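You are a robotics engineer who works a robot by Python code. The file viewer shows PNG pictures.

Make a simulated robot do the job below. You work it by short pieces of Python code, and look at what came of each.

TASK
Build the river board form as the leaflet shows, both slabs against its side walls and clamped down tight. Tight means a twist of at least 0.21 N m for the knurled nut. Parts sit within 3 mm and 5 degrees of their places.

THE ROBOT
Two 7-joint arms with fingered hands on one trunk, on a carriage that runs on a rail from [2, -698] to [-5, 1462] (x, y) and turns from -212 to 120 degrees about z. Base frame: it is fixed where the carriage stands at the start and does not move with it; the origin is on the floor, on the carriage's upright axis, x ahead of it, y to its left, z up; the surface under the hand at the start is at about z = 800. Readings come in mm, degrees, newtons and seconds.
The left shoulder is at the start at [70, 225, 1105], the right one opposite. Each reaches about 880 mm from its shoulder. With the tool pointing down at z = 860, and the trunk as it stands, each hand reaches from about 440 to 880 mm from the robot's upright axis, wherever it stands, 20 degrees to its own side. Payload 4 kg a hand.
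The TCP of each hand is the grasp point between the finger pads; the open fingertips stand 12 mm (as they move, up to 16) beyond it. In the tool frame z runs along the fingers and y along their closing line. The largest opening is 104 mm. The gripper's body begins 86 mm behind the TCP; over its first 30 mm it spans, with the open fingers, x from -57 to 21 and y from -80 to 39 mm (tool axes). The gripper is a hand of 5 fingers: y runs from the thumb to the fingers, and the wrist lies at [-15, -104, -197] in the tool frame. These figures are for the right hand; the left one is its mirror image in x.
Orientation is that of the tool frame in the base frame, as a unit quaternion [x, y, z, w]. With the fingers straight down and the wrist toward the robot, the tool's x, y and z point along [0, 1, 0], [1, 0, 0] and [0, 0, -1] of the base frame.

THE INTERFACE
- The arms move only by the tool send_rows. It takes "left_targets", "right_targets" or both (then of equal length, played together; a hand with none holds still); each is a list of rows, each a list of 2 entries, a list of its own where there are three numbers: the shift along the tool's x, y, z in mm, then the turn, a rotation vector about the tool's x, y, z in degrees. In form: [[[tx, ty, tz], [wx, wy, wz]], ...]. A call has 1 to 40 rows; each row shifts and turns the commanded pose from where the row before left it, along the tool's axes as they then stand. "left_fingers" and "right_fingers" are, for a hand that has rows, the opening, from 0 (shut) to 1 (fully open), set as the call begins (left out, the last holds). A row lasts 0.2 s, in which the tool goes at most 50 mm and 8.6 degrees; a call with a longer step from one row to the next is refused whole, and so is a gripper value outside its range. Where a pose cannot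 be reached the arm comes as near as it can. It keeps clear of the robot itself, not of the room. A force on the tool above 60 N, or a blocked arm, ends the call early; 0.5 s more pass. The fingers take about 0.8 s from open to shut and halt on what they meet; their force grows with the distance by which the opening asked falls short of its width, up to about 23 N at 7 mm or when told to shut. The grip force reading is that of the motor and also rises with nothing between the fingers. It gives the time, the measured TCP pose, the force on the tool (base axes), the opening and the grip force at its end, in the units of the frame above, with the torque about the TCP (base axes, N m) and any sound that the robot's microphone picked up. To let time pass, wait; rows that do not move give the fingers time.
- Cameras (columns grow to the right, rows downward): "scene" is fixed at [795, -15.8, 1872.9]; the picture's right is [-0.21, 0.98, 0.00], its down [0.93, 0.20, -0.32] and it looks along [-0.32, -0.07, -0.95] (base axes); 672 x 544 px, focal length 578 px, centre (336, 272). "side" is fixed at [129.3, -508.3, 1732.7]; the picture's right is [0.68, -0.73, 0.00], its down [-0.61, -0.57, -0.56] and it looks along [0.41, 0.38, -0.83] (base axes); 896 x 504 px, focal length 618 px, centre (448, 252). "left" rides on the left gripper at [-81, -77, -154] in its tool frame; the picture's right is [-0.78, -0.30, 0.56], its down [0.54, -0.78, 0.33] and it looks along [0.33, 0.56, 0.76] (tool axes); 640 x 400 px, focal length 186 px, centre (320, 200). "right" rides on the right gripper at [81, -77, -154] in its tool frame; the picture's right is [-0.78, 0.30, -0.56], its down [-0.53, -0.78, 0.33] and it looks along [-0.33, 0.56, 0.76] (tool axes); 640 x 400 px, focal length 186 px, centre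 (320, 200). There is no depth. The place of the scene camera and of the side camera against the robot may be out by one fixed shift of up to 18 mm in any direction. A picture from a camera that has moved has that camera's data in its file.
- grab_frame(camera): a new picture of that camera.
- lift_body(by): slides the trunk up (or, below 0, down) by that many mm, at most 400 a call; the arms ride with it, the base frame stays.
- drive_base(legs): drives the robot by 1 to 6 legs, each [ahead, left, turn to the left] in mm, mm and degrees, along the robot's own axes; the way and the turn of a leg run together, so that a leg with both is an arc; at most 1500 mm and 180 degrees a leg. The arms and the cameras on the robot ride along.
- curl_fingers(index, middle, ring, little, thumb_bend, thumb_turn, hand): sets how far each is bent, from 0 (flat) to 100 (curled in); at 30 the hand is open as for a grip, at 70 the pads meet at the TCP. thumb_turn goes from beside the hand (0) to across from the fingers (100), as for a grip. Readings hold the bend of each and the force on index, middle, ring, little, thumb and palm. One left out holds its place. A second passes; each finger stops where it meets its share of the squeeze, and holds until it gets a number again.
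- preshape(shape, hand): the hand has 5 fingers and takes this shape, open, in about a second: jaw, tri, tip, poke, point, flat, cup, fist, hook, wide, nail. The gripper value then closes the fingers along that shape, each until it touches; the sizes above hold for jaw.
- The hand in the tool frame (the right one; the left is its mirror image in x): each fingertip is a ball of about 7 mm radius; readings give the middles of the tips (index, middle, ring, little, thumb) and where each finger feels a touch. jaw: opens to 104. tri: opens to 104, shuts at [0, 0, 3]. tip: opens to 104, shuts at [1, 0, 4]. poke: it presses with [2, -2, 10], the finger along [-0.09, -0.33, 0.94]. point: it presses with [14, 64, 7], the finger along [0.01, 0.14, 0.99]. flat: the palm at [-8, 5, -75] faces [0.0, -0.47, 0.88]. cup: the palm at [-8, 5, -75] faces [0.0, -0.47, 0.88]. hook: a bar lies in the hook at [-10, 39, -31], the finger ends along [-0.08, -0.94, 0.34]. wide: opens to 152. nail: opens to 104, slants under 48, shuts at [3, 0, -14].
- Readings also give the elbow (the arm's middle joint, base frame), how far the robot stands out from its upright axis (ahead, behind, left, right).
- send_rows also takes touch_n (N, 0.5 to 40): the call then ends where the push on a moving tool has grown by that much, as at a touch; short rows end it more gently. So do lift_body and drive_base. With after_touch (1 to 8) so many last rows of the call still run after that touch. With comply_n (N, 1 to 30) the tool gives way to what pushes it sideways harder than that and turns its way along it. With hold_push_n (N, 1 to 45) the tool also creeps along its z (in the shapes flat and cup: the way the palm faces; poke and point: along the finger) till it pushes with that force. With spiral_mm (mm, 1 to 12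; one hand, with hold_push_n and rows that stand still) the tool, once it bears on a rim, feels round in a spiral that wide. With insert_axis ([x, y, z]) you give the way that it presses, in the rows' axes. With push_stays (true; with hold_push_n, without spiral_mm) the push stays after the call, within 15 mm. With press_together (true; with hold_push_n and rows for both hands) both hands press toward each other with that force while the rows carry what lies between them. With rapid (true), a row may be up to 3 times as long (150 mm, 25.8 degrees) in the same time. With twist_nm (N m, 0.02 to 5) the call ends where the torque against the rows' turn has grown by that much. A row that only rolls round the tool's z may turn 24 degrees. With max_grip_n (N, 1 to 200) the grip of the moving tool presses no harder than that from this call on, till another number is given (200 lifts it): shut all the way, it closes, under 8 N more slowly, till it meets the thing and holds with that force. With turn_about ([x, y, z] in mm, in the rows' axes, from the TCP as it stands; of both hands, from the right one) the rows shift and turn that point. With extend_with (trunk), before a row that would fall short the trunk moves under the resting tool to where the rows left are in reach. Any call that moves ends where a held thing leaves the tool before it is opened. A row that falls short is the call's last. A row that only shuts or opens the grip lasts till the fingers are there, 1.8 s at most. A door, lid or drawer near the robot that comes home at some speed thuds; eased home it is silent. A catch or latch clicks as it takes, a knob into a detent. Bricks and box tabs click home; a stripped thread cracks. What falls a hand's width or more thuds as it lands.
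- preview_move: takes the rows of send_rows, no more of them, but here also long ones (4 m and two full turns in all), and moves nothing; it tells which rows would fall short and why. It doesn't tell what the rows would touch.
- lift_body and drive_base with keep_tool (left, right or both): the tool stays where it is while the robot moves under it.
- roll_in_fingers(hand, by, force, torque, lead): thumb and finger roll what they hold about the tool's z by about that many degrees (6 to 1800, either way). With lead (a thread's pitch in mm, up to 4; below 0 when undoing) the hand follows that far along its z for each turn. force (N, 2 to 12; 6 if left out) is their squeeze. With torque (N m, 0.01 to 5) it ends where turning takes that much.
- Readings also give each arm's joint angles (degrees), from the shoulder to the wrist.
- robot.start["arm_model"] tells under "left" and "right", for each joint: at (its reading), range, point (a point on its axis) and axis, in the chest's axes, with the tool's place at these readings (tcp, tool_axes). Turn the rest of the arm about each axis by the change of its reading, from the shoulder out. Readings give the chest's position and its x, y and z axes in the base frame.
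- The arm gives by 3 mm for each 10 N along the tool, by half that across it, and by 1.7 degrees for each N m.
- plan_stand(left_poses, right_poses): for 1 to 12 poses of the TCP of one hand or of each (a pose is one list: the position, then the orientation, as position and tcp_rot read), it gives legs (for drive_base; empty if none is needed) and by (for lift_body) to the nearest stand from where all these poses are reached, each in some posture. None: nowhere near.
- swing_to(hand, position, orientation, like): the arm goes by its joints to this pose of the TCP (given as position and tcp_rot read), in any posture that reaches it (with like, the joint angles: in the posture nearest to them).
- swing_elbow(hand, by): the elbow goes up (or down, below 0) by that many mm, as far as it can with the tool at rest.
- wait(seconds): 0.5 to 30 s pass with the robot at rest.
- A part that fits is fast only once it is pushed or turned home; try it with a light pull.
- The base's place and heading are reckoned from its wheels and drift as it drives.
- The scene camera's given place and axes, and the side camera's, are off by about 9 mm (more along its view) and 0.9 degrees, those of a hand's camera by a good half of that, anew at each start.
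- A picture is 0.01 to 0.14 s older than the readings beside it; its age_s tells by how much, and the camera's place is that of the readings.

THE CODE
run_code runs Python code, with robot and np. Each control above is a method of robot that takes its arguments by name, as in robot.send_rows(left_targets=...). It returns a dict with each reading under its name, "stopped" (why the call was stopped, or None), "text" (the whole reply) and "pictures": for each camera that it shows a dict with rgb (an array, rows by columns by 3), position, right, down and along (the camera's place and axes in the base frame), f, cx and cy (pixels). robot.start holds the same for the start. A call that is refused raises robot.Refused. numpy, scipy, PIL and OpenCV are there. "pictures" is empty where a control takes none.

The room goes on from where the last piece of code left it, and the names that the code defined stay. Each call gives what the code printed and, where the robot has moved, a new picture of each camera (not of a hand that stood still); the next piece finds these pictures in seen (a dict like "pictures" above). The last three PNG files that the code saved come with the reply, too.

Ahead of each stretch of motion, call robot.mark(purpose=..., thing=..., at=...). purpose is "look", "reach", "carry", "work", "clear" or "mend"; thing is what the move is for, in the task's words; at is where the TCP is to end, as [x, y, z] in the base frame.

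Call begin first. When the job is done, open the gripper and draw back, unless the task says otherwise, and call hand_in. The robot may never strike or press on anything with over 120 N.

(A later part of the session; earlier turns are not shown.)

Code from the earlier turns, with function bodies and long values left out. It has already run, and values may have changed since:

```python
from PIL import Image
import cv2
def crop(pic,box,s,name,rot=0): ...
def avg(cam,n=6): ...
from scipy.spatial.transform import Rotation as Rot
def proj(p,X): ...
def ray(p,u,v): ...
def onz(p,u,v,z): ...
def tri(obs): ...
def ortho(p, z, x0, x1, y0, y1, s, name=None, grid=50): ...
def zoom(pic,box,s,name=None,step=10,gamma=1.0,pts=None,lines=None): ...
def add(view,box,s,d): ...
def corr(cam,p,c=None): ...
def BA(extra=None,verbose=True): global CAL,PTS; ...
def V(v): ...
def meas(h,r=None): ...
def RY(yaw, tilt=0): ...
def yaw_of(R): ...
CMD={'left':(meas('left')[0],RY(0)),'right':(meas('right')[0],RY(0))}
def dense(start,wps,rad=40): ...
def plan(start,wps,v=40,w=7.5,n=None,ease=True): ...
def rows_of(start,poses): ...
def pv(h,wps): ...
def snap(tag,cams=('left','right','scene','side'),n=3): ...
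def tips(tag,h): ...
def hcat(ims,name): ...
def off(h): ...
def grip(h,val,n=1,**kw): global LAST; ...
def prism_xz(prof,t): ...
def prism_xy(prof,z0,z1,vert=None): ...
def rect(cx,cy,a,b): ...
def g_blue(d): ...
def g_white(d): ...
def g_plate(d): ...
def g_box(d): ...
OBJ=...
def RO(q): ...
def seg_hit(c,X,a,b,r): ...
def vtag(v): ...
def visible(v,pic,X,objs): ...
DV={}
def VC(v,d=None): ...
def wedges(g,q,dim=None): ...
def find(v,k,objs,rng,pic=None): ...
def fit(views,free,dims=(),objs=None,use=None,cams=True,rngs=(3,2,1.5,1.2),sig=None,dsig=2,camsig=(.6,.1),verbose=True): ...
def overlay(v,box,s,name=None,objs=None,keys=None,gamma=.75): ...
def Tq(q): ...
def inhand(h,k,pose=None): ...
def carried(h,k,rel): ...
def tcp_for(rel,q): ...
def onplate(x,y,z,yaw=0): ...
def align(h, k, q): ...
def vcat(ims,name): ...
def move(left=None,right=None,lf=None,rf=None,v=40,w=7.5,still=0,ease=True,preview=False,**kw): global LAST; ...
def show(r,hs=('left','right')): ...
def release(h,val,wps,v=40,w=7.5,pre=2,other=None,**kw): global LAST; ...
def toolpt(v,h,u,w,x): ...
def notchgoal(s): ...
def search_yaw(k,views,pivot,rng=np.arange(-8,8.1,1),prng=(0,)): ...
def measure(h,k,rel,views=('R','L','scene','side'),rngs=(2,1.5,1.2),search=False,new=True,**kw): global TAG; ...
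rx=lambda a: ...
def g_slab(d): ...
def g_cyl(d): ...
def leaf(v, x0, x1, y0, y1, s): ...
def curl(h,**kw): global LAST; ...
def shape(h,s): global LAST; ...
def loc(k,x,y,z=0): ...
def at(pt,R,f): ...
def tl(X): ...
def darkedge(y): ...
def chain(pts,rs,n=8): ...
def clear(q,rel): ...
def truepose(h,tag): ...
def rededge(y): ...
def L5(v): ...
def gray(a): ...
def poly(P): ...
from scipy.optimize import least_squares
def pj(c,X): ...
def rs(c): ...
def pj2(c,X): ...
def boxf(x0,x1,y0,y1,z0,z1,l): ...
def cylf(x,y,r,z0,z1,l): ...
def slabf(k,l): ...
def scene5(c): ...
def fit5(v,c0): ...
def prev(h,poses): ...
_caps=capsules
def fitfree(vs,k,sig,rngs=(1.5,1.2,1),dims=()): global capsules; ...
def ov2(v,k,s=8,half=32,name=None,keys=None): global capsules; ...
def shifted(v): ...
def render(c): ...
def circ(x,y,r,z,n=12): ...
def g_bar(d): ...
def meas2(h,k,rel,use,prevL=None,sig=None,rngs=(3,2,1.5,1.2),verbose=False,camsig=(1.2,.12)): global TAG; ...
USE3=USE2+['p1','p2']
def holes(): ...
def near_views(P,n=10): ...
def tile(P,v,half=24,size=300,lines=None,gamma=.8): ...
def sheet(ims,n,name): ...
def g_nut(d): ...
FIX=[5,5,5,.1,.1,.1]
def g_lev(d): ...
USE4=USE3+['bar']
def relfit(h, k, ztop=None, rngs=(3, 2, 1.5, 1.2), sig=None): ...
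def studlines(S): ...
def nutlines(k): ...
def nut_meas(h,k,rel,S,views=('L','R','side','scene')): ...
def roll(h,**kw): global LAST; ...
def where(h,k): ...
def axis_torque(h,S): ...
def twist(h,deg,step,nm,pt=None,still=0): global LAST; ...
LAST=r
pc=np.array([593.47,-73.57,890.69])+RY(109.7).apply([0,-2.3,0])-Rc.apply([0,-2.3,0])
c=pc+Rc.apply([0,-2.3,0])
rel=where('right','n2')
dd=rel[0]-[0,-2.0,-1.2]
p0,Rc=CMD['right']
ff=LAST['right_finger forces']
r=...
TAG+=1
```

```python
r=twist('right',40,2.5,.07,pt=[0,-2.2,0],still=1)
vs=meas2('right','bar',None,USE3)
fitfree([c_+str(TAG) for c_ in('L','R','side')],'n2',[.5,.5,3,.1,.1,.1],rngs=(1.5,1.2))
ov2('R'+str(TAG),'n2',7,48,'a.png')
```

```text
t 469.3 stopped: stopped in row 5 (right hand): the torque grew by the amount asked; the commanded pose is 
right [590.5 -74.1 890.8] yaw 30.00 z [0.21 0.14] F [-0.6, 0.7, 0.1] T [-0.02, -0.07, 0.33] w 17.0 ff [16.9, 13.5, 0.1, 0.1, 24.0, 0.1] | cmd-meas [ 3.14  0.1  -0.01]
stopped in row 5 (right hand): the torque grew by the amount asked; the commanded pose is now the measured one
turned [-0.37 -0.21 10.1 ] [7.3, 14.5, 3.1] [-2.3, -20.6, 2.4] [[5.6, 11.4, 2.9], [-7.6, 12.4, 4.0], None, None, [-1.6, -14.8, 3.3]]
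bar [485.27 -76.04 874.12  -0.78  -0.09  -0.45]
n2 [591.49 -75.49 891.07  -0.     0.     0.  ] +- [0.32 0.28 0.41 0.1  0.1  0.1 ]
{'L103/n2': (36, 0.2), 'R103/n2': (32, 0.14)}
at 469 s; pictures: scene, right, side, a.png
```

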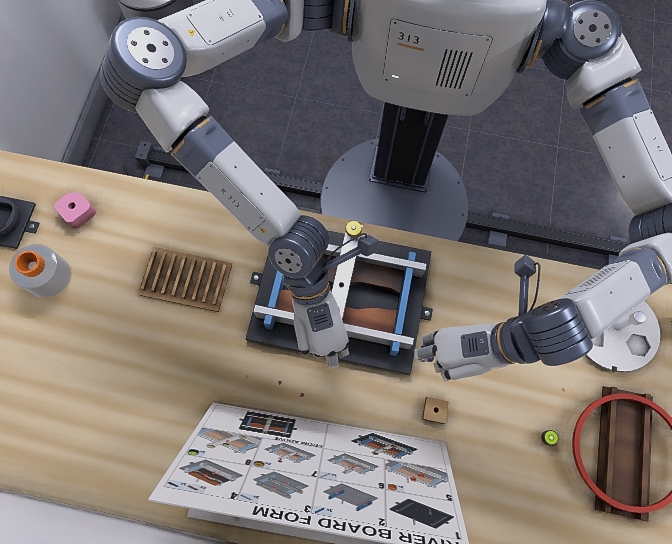

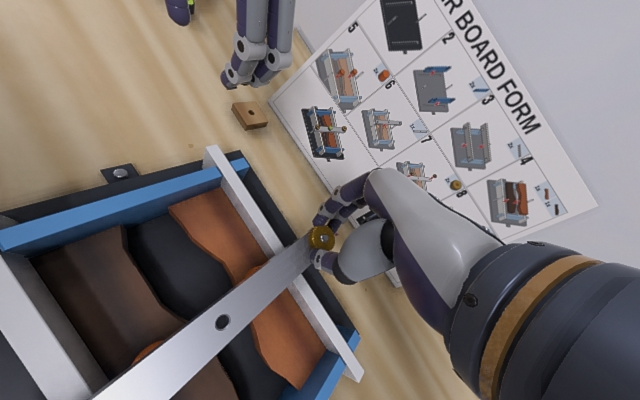

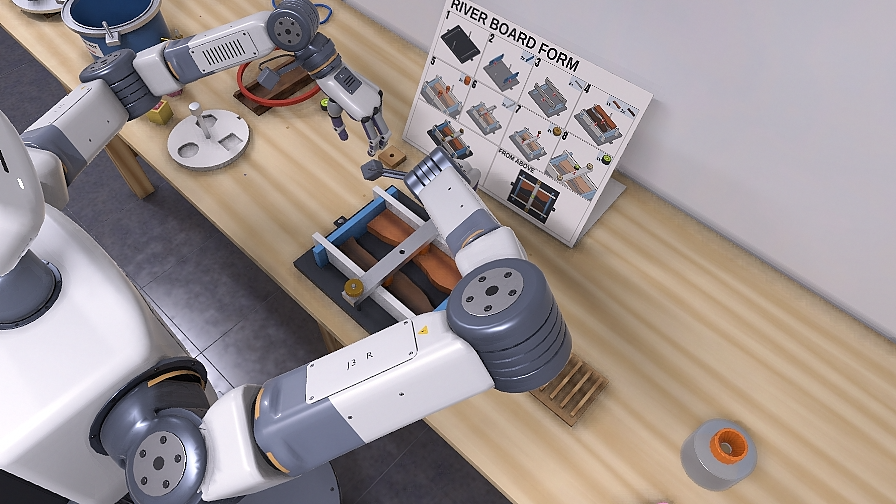

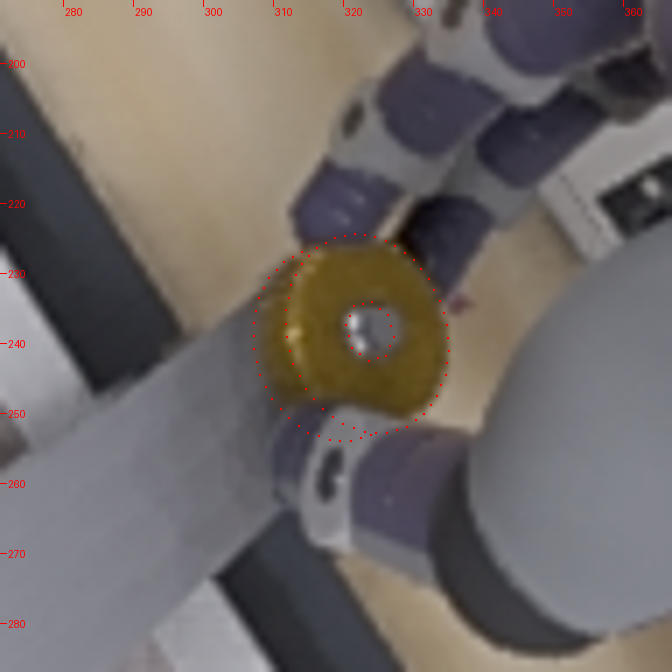

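```python
a=ortho(VC('scene69'),822,560,800,250,520,3,grid=20);b=ortho(VC('side63'),822,560,800,250,520,3,grid=20);hcat([a,b],'a.png')
fitfree(['scene69','scene103','side70','side103'],'lv',FIX,rngs=(2,1.5,1.2),dims=('lev',))
sheet([tile([666.9,337.5,812],v,30,380) for v in('R73','R76','R77','R101')],4,'b.png')
Image.fromarray(leaf('R71',305,420,85,185,8)).save('c.png')
```

```text
lv [666.73 338.35 821.22   0.     0.    -0.  ] +- [0.46 0.8  2.2  0.1  0.1  0.1 ]
lev [13.39 11.9  11.09]
{'scene69/lv': (36, 0.12), 'scene103/lv': (36, 0.11), 'side70/lv': (1, 0.08), 'side103/lv': (1, 0.01)}
at 469 s; pictures: a.png, b.png, c.png
```

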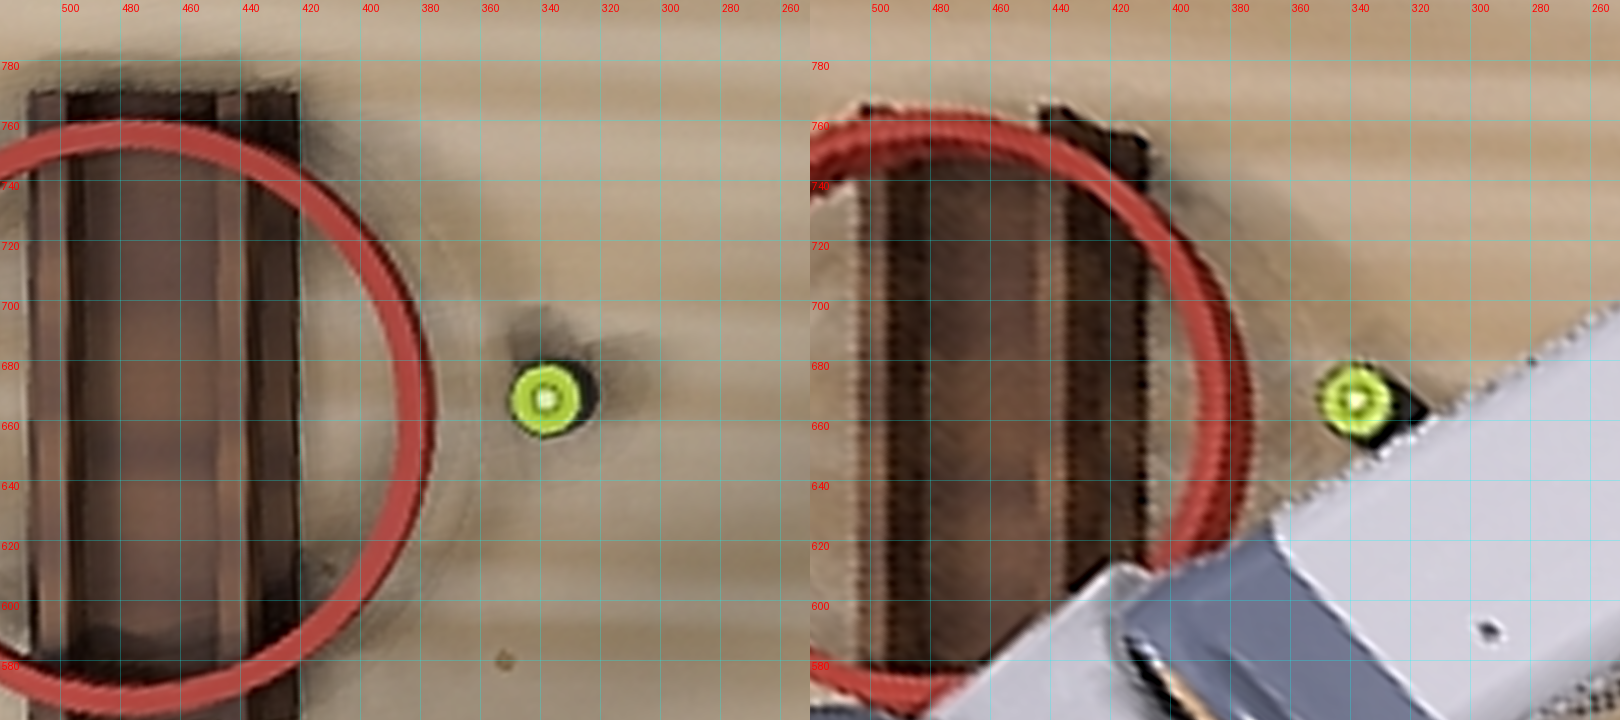

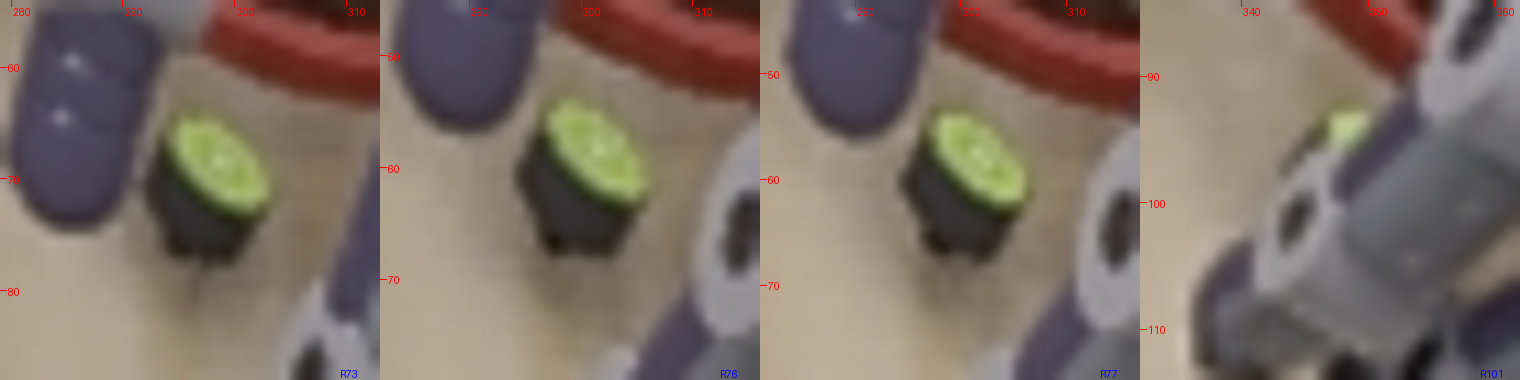

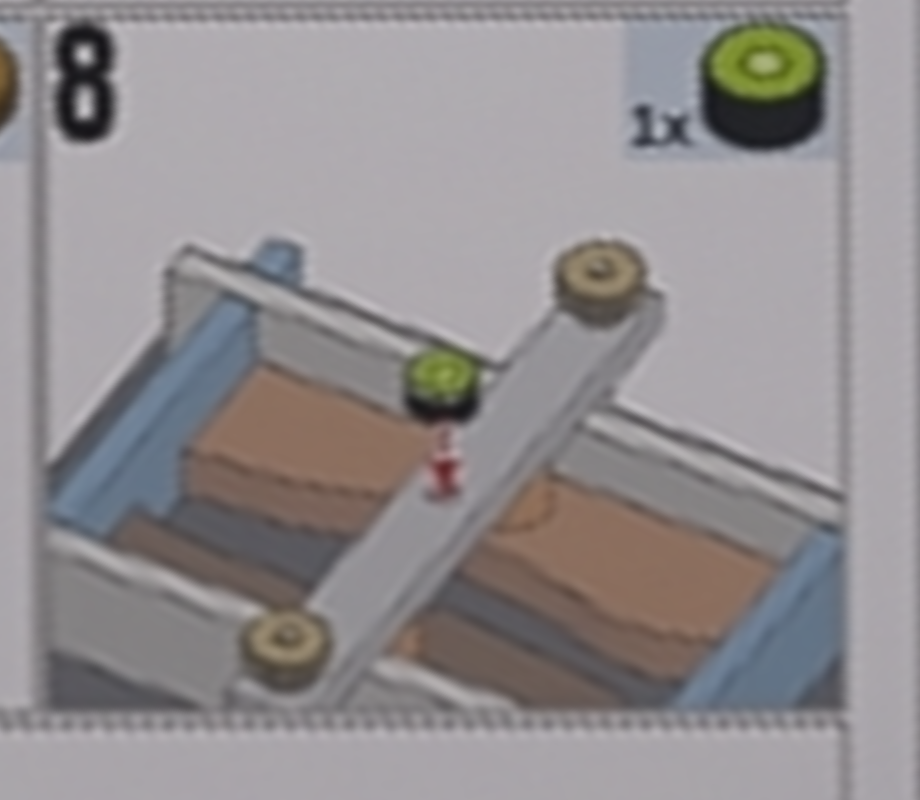

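```python
pm,Rm=meas('right');CMD['right']=(pm.copy(),Rm)
Rl=RY(-35);q=OBJ['lv'][1];q[:]=[666.8,338,822,0,0,0]
wl=[(np.array([655,318,900.]),RY(-40),30),(np.array([q[0]-2.5,q[1]-1.5,850.]),Rl)]
wr=[(pm+[0,0,45],Rm,25),(np.array([545,-275,938.]),RY(50))]
r=move(left=wl+[(np.array([q[0],q[1],817.]),Rl)],right=wr,preview=True,v=28)
if r['text'].startswith('every row'):
    robot.mark(purpose='reach',thing='bubble level',at=[q[0],q[1],819.5])
    release('right',.6,wr,v=26,pre=2,other=(wl,.44))
    vs=meas2('left','bar',None,USE3)
    DV.pop('L'+str(TAG),None)
    OBJ['lv'][1][:]=[666.8,338,822,0,0,0]
    ov2('L'+str(TAG),'lv',7,48,'a.png')
```

```text
13 every row is in reach
left fingertips at the last pose, as now bent (base frame): [[689.0, 314.0, 814.0], [699.0, 329.0, 814.0], [678.0, 364.0, 874.0], [683.0, 373.0, 880.0], [643.0, 358.0, 815.0]]
right fingertips at the last pose, as now bent (base frame): [[548.0, -259.0, 935.0], [562.0, -270.0, 934.0], [561.0, -294.0, 1003.0], [569.0, -303.0, 1008.0], [533.0, -291.0, 935.0]]
t 472.6 stopped: 
right [ 545.7 -275.6  936.8] yaw 49.50 z [-0.03  0.25] F [0.1, -0.2, -0.5] T [0.0, 0.02, 0.0] w 61.3 ff [0.0, 0.1, 0.1, 0.1, 0.1, 0.0] | cmd-meas [-0.7  0.6  1.2]
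left [667.5 339.  850.1] yaw -35.23 z [-0.16  0.31] F [-0.4, 0.7, -0.2] T [0.03, 0.04, 0.0] w 45.3 ff [0.0, 0.0, 0.1, 0.0, 0.0, 0.1] | cmd-meas [-3.2 -2.5 -0.1]
bar [485.55 -76.13 874.31   0.56  -0.05  -0.41]
at 473 s; pictures: scene, right, left, side, a.png
```

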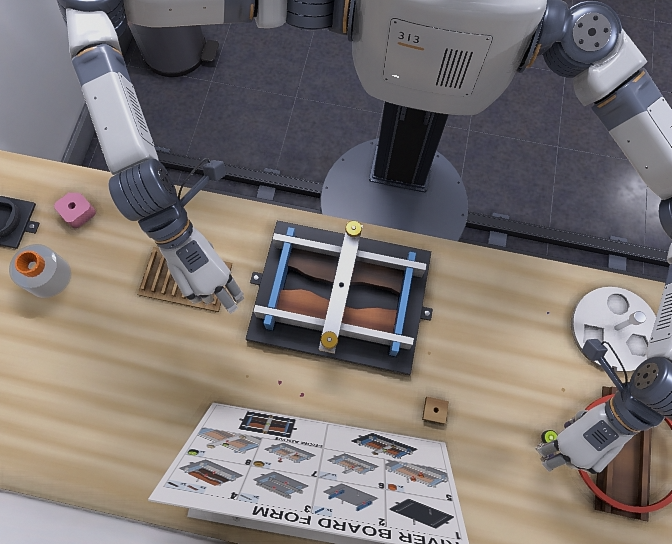

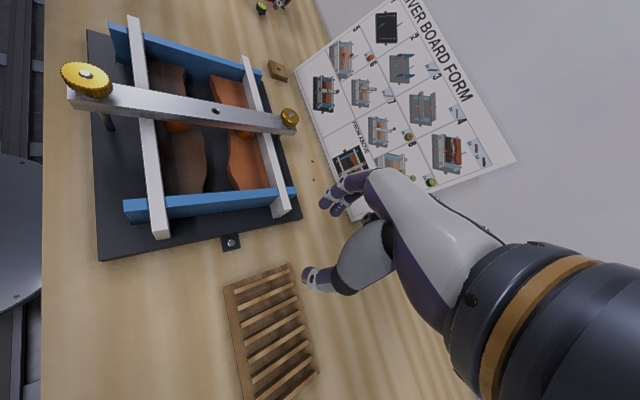

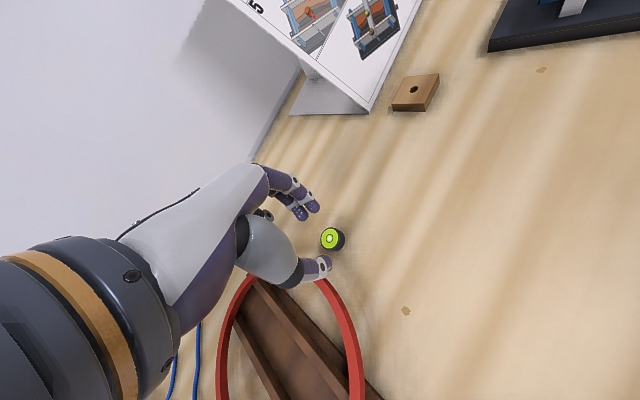

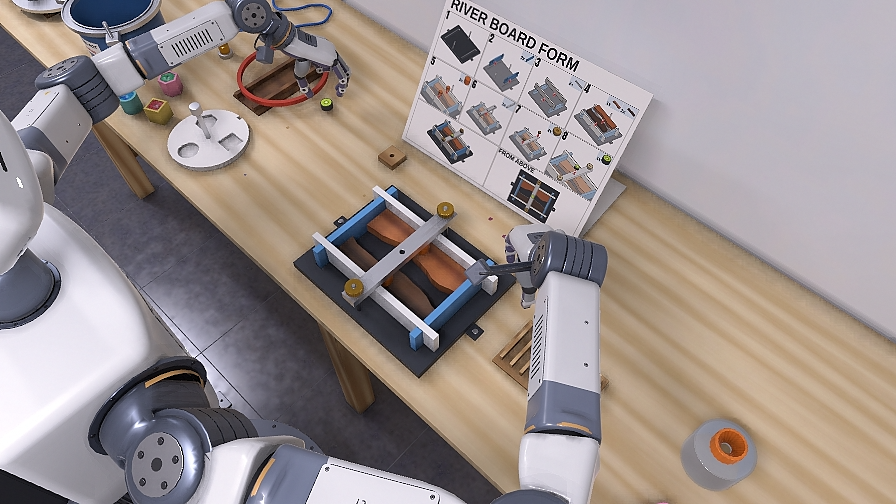

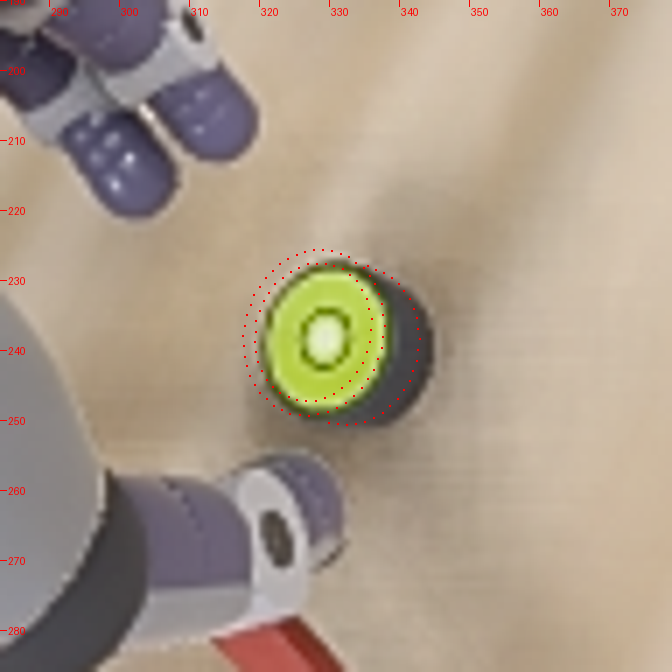

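```python
T=str(TAG)
capsules=lambda t:[]
for v in('L57','L58','L59','L'+T): DV[v]=np.zeros(6)
o=OBJ['lv'][1].copy()
for v in('L57','L58','L59','L'+T):
    pic=VC(v);a=pic['rgb'].astype(int);m=(a[...,1]>150)&(a[...,1]-a[...,2]>70)&(a[...,1]>a[...,0]+8);u=proj(pic,[o[:3]])[0];yy,xx=np.nonzero(m);k=np.hypot(xx-u[0],yy-u[1])<35
    P=np.array([onz(pic,x+.5,y+.5,822.) for x,y in zip(xx[k],yy[k])]).reshape(-1,3);(cx,cy),r_=cv2.minEnclosingCircle(P[:,:2].astype(np.float32));print(v,cx,cy,r_)
    if v=='L'+T: cL=np.array([cx,cy,822.])
    base=V(v);A=np.stack([base['right'],base['down'],base['along']],1)
capsules=_caps
fitfree(['scene69','scene103','side'+T,'side52','R73','R76'],'lv',FIX,rngs=(1.5,1.2),dims=('lev',))
zl=OBJ['lv'][1][2]
OBJ['lv'][1][:3]=cL
fitfree(['L'+T],'lv',[3,3,.3,.1,.1,.1],rngs=(1.5,1.2,1),dims=('lev',))
rel=inhand('left','lv');print(rel[0])
ov2('L'+T,'lv',9,32,'a.png')
```

```text
L57 665.814208984375 339.7812805175781 11.006841659545898
L58 665.5274047851562 339.0479736328125 11.009546279907227
L59 663.9147338867188 338.14166259765625 10.8616304397583
L104 663.7817993164062 337.7413330078125 10.937241554260254
lv [666.61 338.75 820.17   0.    -0.     0.  ] +- [0.46 0.75 2.09 0.1  0.1  0.1 ]
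lev [13.37 12.04 11.1 ]
{'scene69/lv': (36, 0.12), 'scene103/lv': (36, 0.11), 'side104/lv': (1, 0.36), 'side52/lv': (1, 0.13), 'R73/lv': (1, 0.22), 'R76/lv': (1, 0.52)}
lv [663.63 337.86 822.     0.    -0.     0.  ] +- [0.47 0.27 0.3  0.1  0.1  0.1 ]
lev [12.87 12.63 10.99]
{'L104/lv': (47, 0.09)}
[-3.24 -2.35 28.1 ]
at 473 s; pictures: a.png
```

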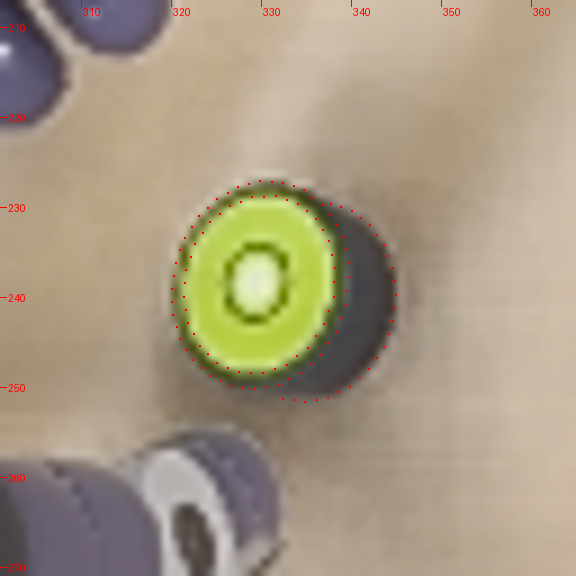

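```python
p0,Rc=CMD['left'];d=Rc.apply([-3.0,-1.3,31.2])
move(left=[(p0+d*[1,1,.35],Rc,4),(p0+d,Rc)],v=8)
TAG+=1;snap(TAG,('left','side','right'))
rel=relfit('left','lv',sig=[4,4,.5,.1,.1,.1]);print(rel[0],LAST['left_fingertips'])
T=str(TAG);sheet([ov2('L'+T,'lv',7,32).resize((448,448)),tile([666.8,338,815],'side'+T,45,448),tile([666.8,338,815],'R'+T,45,448)],3,'a.png')
```

```text
t 474.1 stopped: 
left [663.4 337.7 819.2] yaw -35.33 z [-0.16  0.31] F [0.0, 0.9, 0.8] T [-0.02, 0.0, -0.03] w 45.3 ff [0.1, 0.0, 0.0, 0.0, 0.0, 0.0] | cmd-meas [-1.89 -2.91 -0.4 ]
lv [663.7  338.26 822.02   0.    -0.    -0.  ] +- [0.43 0.24 0.49 0.1  0.1  0.1 ]
{'L105/lv': (48, 0.08)}
[ 0.64 -0.09 -2.82] [[-9.2, 30.1, 4.2], [9.2, 28.9, 4.0], [24.5, -7.0, -54.9], [37.4, -9.2, -62.3], [-0.8, -30.5, 2.6]]
at 474 s; pictures: scene, left, side, a.png
```

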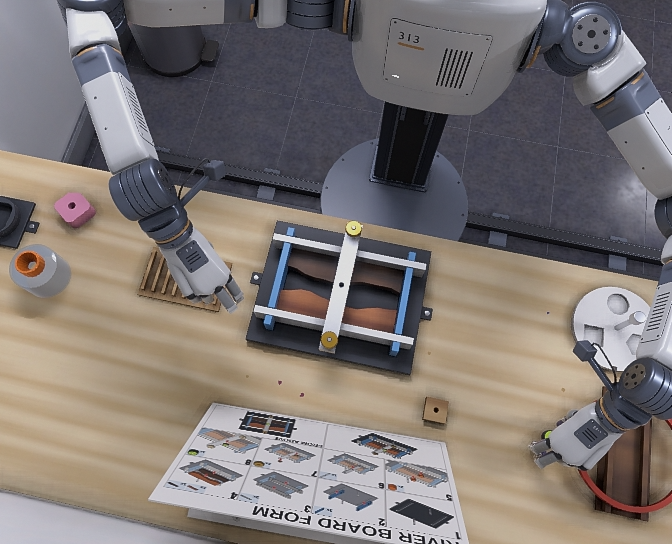

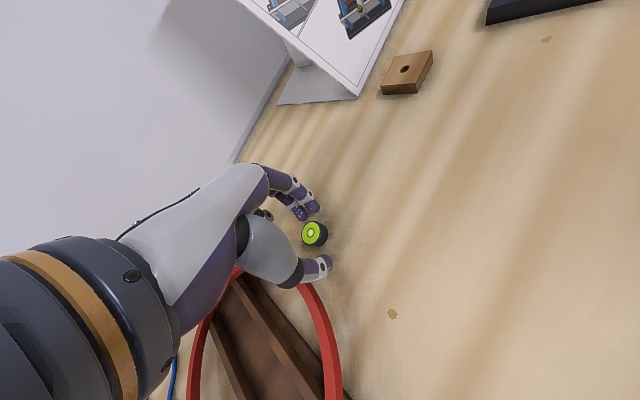

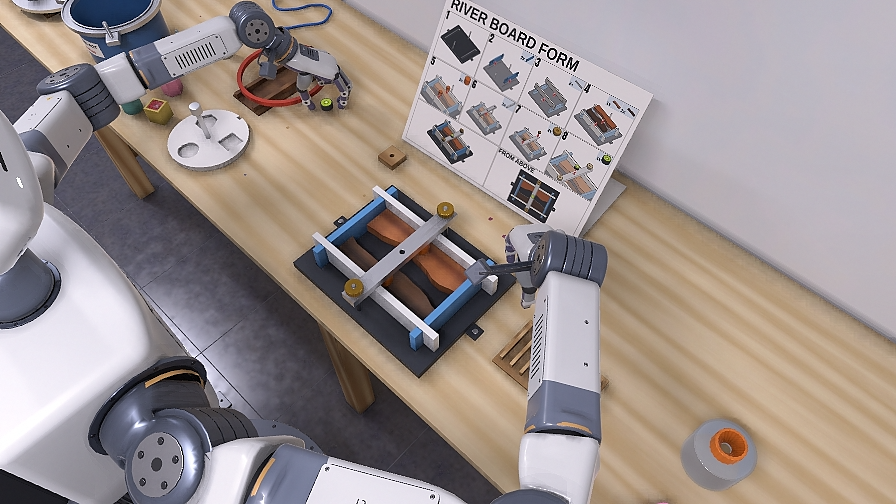

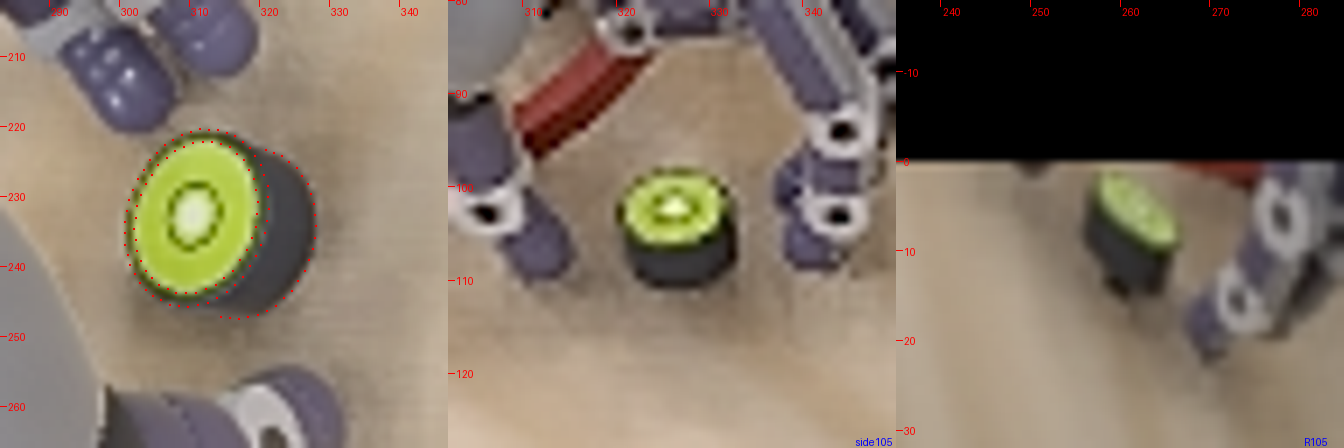

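```python
p0,Rc=CMD['left']
move(left=[(p0+Rc.apply([.3,.9,0]),Rc)],lf=0,v=2,ease=False,still=7,max_grip_n=7)
print(LAST['left_fingertips'],LAST['left_touch'])
TAG+=1;snap(TAG,('left','side','right'))
rel=relfit('left','lv',sig=[4,4,.5,4,4,.1]);print(rel[0],np.degrees(rel[1].apply([0,0,-1])[:2]))
T=str(TAG);sheet([ov2('L'+T,'lv',7,32).resize((448,448)),tile([666.8,338,815],'side'+T,45,448),tile([666.8,338,815],'R'+T,45,448)],3,'a.png')
```

```text
t 477.2 stopped: 
left [664.3 337.3 818.8] yaw -35.33 z [-0.16  0.31] F [-0.2, 0.0, 0.1] T [0.0, 0.02, 0.01] w 18.4 ff [3.3, 2.0, 0.0, 0.0, 5.3, 0.0] | cmd-meas [-1.88 -2.78  0.  ]
[[-8.9, 13.7, 4.5], [8.7, 15.8, 4.1], [25.7, -5.0, -64.6], [36.8, -5.3, -70.0], [0.3, -20.0, 3.5]] [[-6.1, 9.5, 4.0], [6.9, 10.9, 4.3], None, None, [0.1, -13.2, 2.5]]
lv [663.37 339.72 822.04   0.96   0.48   0.  ] +- [0.47 0.3  0.49 2.13 2.5  0.1 ]
{'L106/lv': (45, 0.12)}
[ 1.45 -2.17 -3.23] [ 0.35 -0.64]
at 477 s; pictures: scene, left, side, a.png
```

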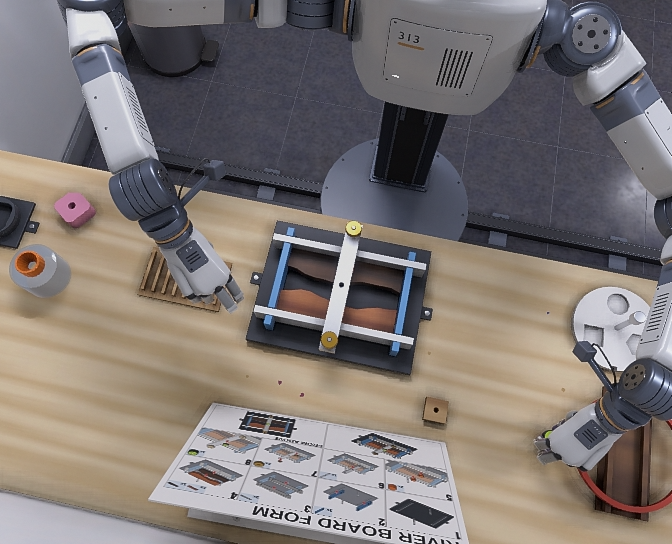

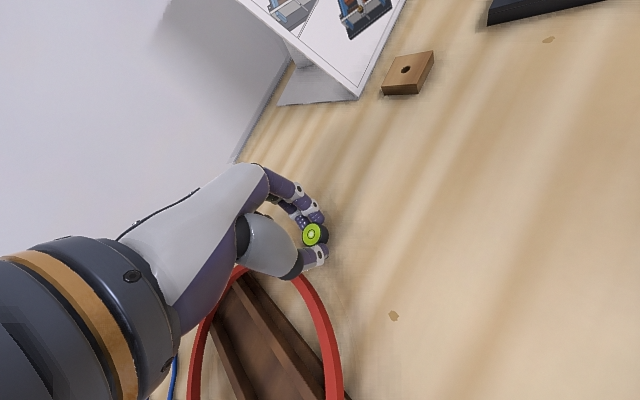

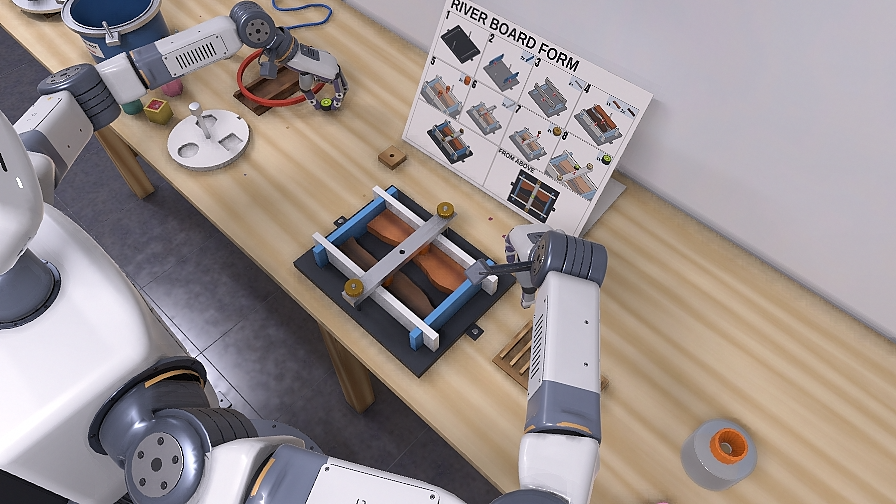

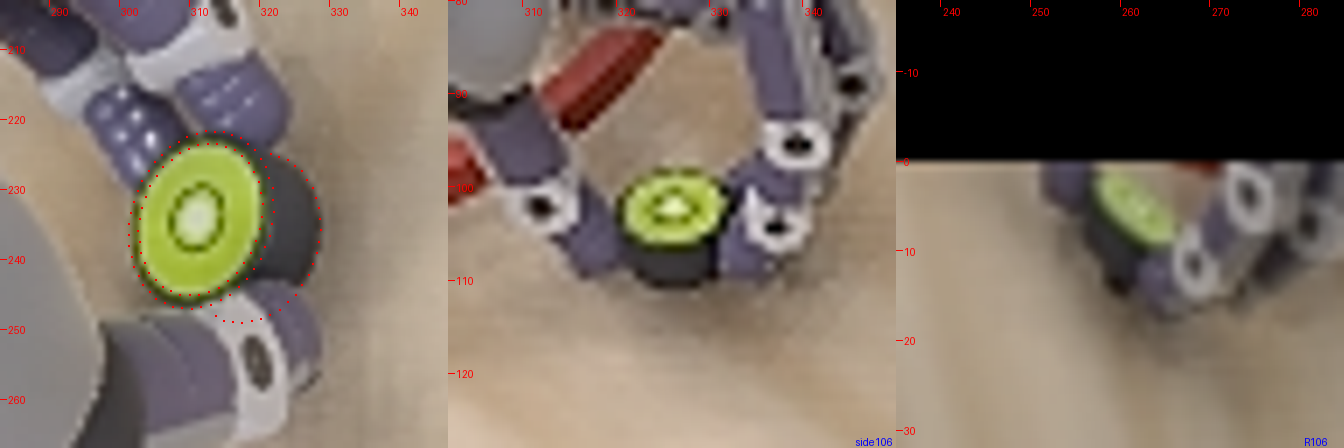

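```python
rel=(np.array([.8,-2.0,-3.2]),Rot.from_matrix(np.array([[0,1,0],[1,0,0],[0,0,-1.]])))
HM=np.array([OBJ['bar'][1][0],-76.05,874.2]);print(HM)
p0,Rc=CMD['left'];Rq=RY(-80)
t=np.r_[HM[:2],904]-Rq.apply(rel[0])+[-1.5,-1.5,0]
w_=[(p0+[-10,-18,100],Rc,50),(t+[5,14,22],Rq,18),(t,Rq)]
r=move(left=w_+[(t-[0,0,20],Rq)],preview=True,v=34)
if r['text'].startswith('every row'):
    robot.mark(purpose='carry',thing='bubble level',at=[t[0],t[1],884])
    move(left=w_,v=34)
    print(LAST['left_touch'])
    def lev_meas(rel):
        vs=meas2('left','lv',rel,USE4+['n1','n2'],sig={'lv':[3,3,3,2,2,.1]})
        vs=[v for v in vs if not v.startswith('scene')]
        fitfree(vs,'lv',[3,3,3,2,2,.1],rngs=(1.5,1.2))
        print('top',OBJ['lv'][1][:3]-HM,'peg end',loc('lv',0,0,-21.3)-HM)
        tt=np.linspace(0,6.3,40);q=OBJ['lv'][1];L=[RO(q).apply(np.stack([r_*np.cos(tt),r_*np.sin(tt),z+0*tt],1))+q[:3] for r_,z in((12.9,0),(12.9,-12.7),(4,-21.3))]+[HM+np.stack([4.8*np.cos(tt),4.8*np.sin(tt),0*tt],1)]
        sheet([tile(HM+[0,0,12],v,32,440,lines=l) for l in(None,L) for v in vs],3,'a.png')
    lev_meas(rel)
```

```text
[485.55 -76.05 874.2 ]
19 every row is in reach
left fingertips at the last pose, as now bent (base frame): [[477.0, -93.0, 876.0], [495.0, -92.0, 876.0], [507.0, -69.0, 945.0], [519.0, -67.0, 950.0], [480.0, -59.0, 877.0]]
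t 481.3 stopped: 
left [482.9 -78.5 900.2] yaw -80.13 z [-0.12  0.1 ] F [0.8, -0.9, -0.1] T [0.0, -0.02, 0.01] w 17.3 ff [3.7, 2.6, 0.1, 0.0, 6.4, 0.1] | cmd-meas [ 0.71 -1.16  0.6 ]
[[-6.6, 9.0, 4.2], [7.2, 11.5, 4.6], None, None, [0.1, -12.8, 3.8]]
lv [485.13 -76.66 902.74   0.02   0.11 -80.13]
lv [485.43 -77.12 902.32   0.6    0.25 -80.13] +- [0.36 0.28 0.54 1.46 1.57 0.1 ]
{'L107/lv': (40, 0.19), 'R107/lv': (27, 0.43), 'side107/lv': (14, 0.18)}
top [-0.13 -1.07 28.12] peg end [ 0.08 -0.94  6.82]
at 481 s; pictures: scene, left, side, a.png
```

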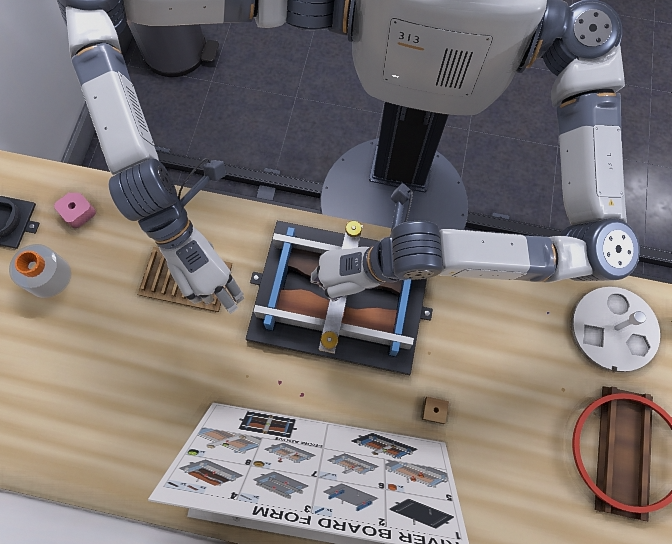

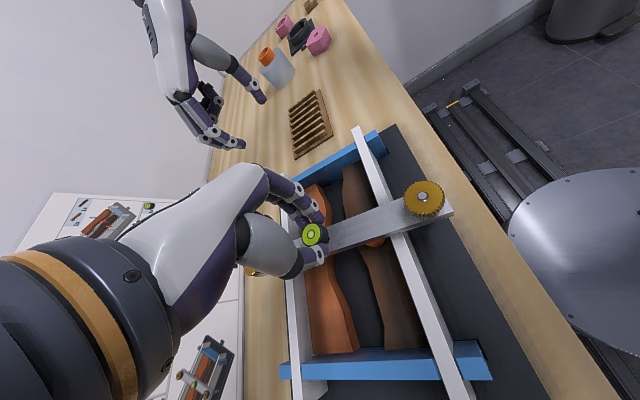

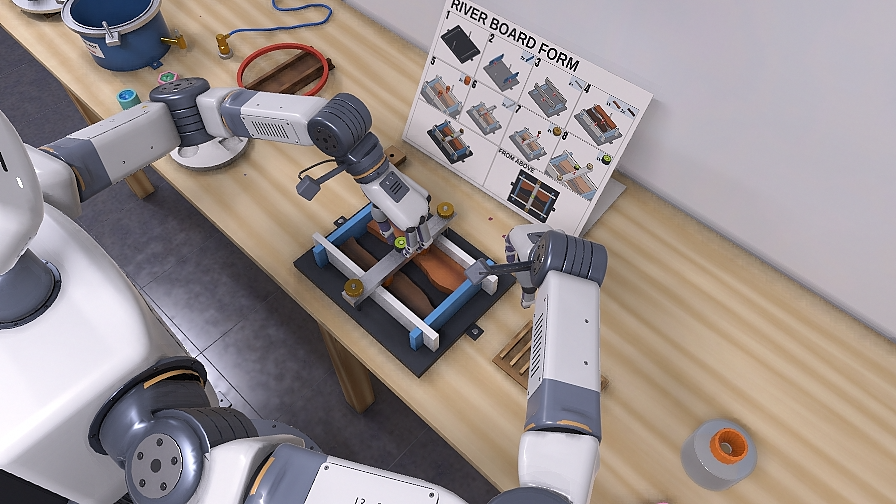

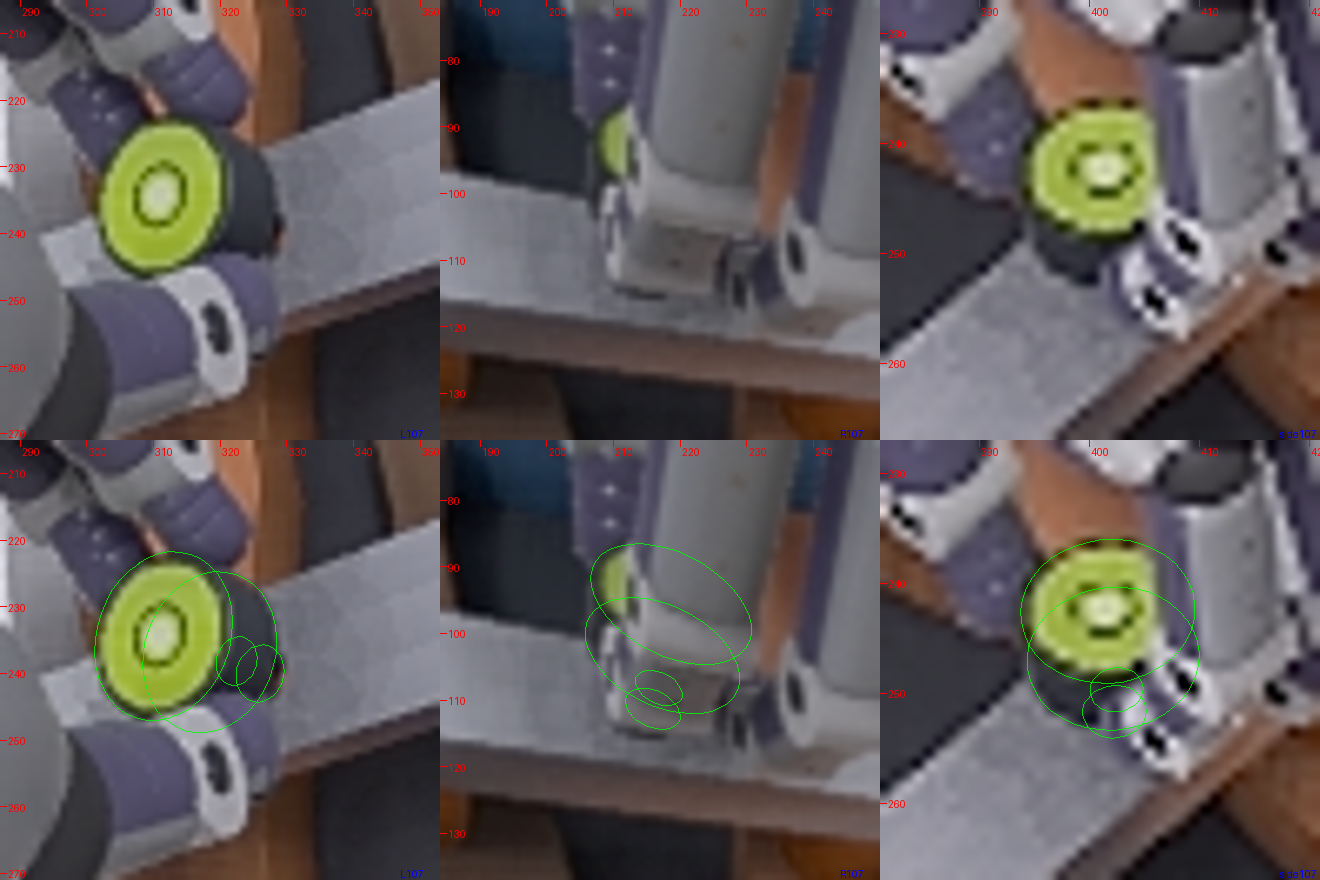

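```python
def bubble(v):
    pic=VC(v);u=proj(pic,[OBJ['lv'][1][:3]])[0];a=pic['rgb'].astype(float);i,j=int(u[0]),int(u[1]);b=a[j-4:j+5,i-4:i+5,2];yy,xx=np.mgrid[j-4:j+5,i-4:i+5]+.5
    w=np.clip(b-(np.percentile(b,40)+.25*(b.max()-np.percentile(b,40))),0,None)*(np.hypot(xx-u[0],yy-u[1])<3.8);return np.array([(w*xx).sum(),(w*yy).sum()])/w.sum()
def bub3(vs):
    U={v:bubble(v) for v in vs};s=least_squares(lambda X:np.concatenate([proj(VC(v),[X])[0]-U[v] for v in vs]),OBJ['lv'][1][:3]);return s.x,s.fun
X,f_=bub3(['L107','side107']);print(X-HM,f_)
e=(X[:2]-HM[:2]+OBJ['lv'][1][:2]-HM[:2])/2;print(e)
if np.abs(e).max()<2:
    rel=inhand('left','lv');p0,Rc=CMD['left']
    move(left=[(p0+[-e[0],-e[1],-2.5],Rc,.5),(p0+[-e[0],-e[1],-18],Rc)],v=1.8,touch_n=2.5,ease=False)
    print(LAST['left_touch'])
    lev_meas(rel)
    X,f_=bub3(['L'+str(TAG),'side'+str(TAG)]);print(X-HM,f_)
```

```text
[ 0.01 -0.84 28.26] [ 0.04 -0.01  0.03 -0.06]
[-0.06 -0.95]
t 484.1 stopped: stopped in row 11 (left hand): the force on the tool changed by as much as was asked; the 
left [484.1 -78.1 885.3] yaw -80.13 z [-0.11 -0.01] F [0.0, -0.7, 0.3] T [-0.02, -0.02, 0.05] w 16.4 ff [3.0, 2.4, 0.1, 0.0, 4.1, 0.0] | cmd-meas [-0.43 -0.61  0.  ]
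[[-6.1, 10.3, 6.0], [7.8, 12.5, 5.2], None, None, [-1.1, -12.2, 1.6]]
lv [486.13 -76.41 887.67   0.4    0.2  -80.13]
lv [485.62 -76.43 888.79   0.32   0.23 -80.13] +- [0.33 0.3  0.49 1.47 1.6  0.1 ]
{'L108/lv': (44, 0.19), 'R108/lv': (24, 0.27), 'side108/lv': (12, 0.18)}
top [ 0.07 -0.38 14.59] peg end [ 0.18 -0.27 -6.71]
[ 1.02 -0.68 13.86] [-0.19  0.07 -0.14  0.3 ]
at 484 s; pictures: scene, left, side, a.png
```

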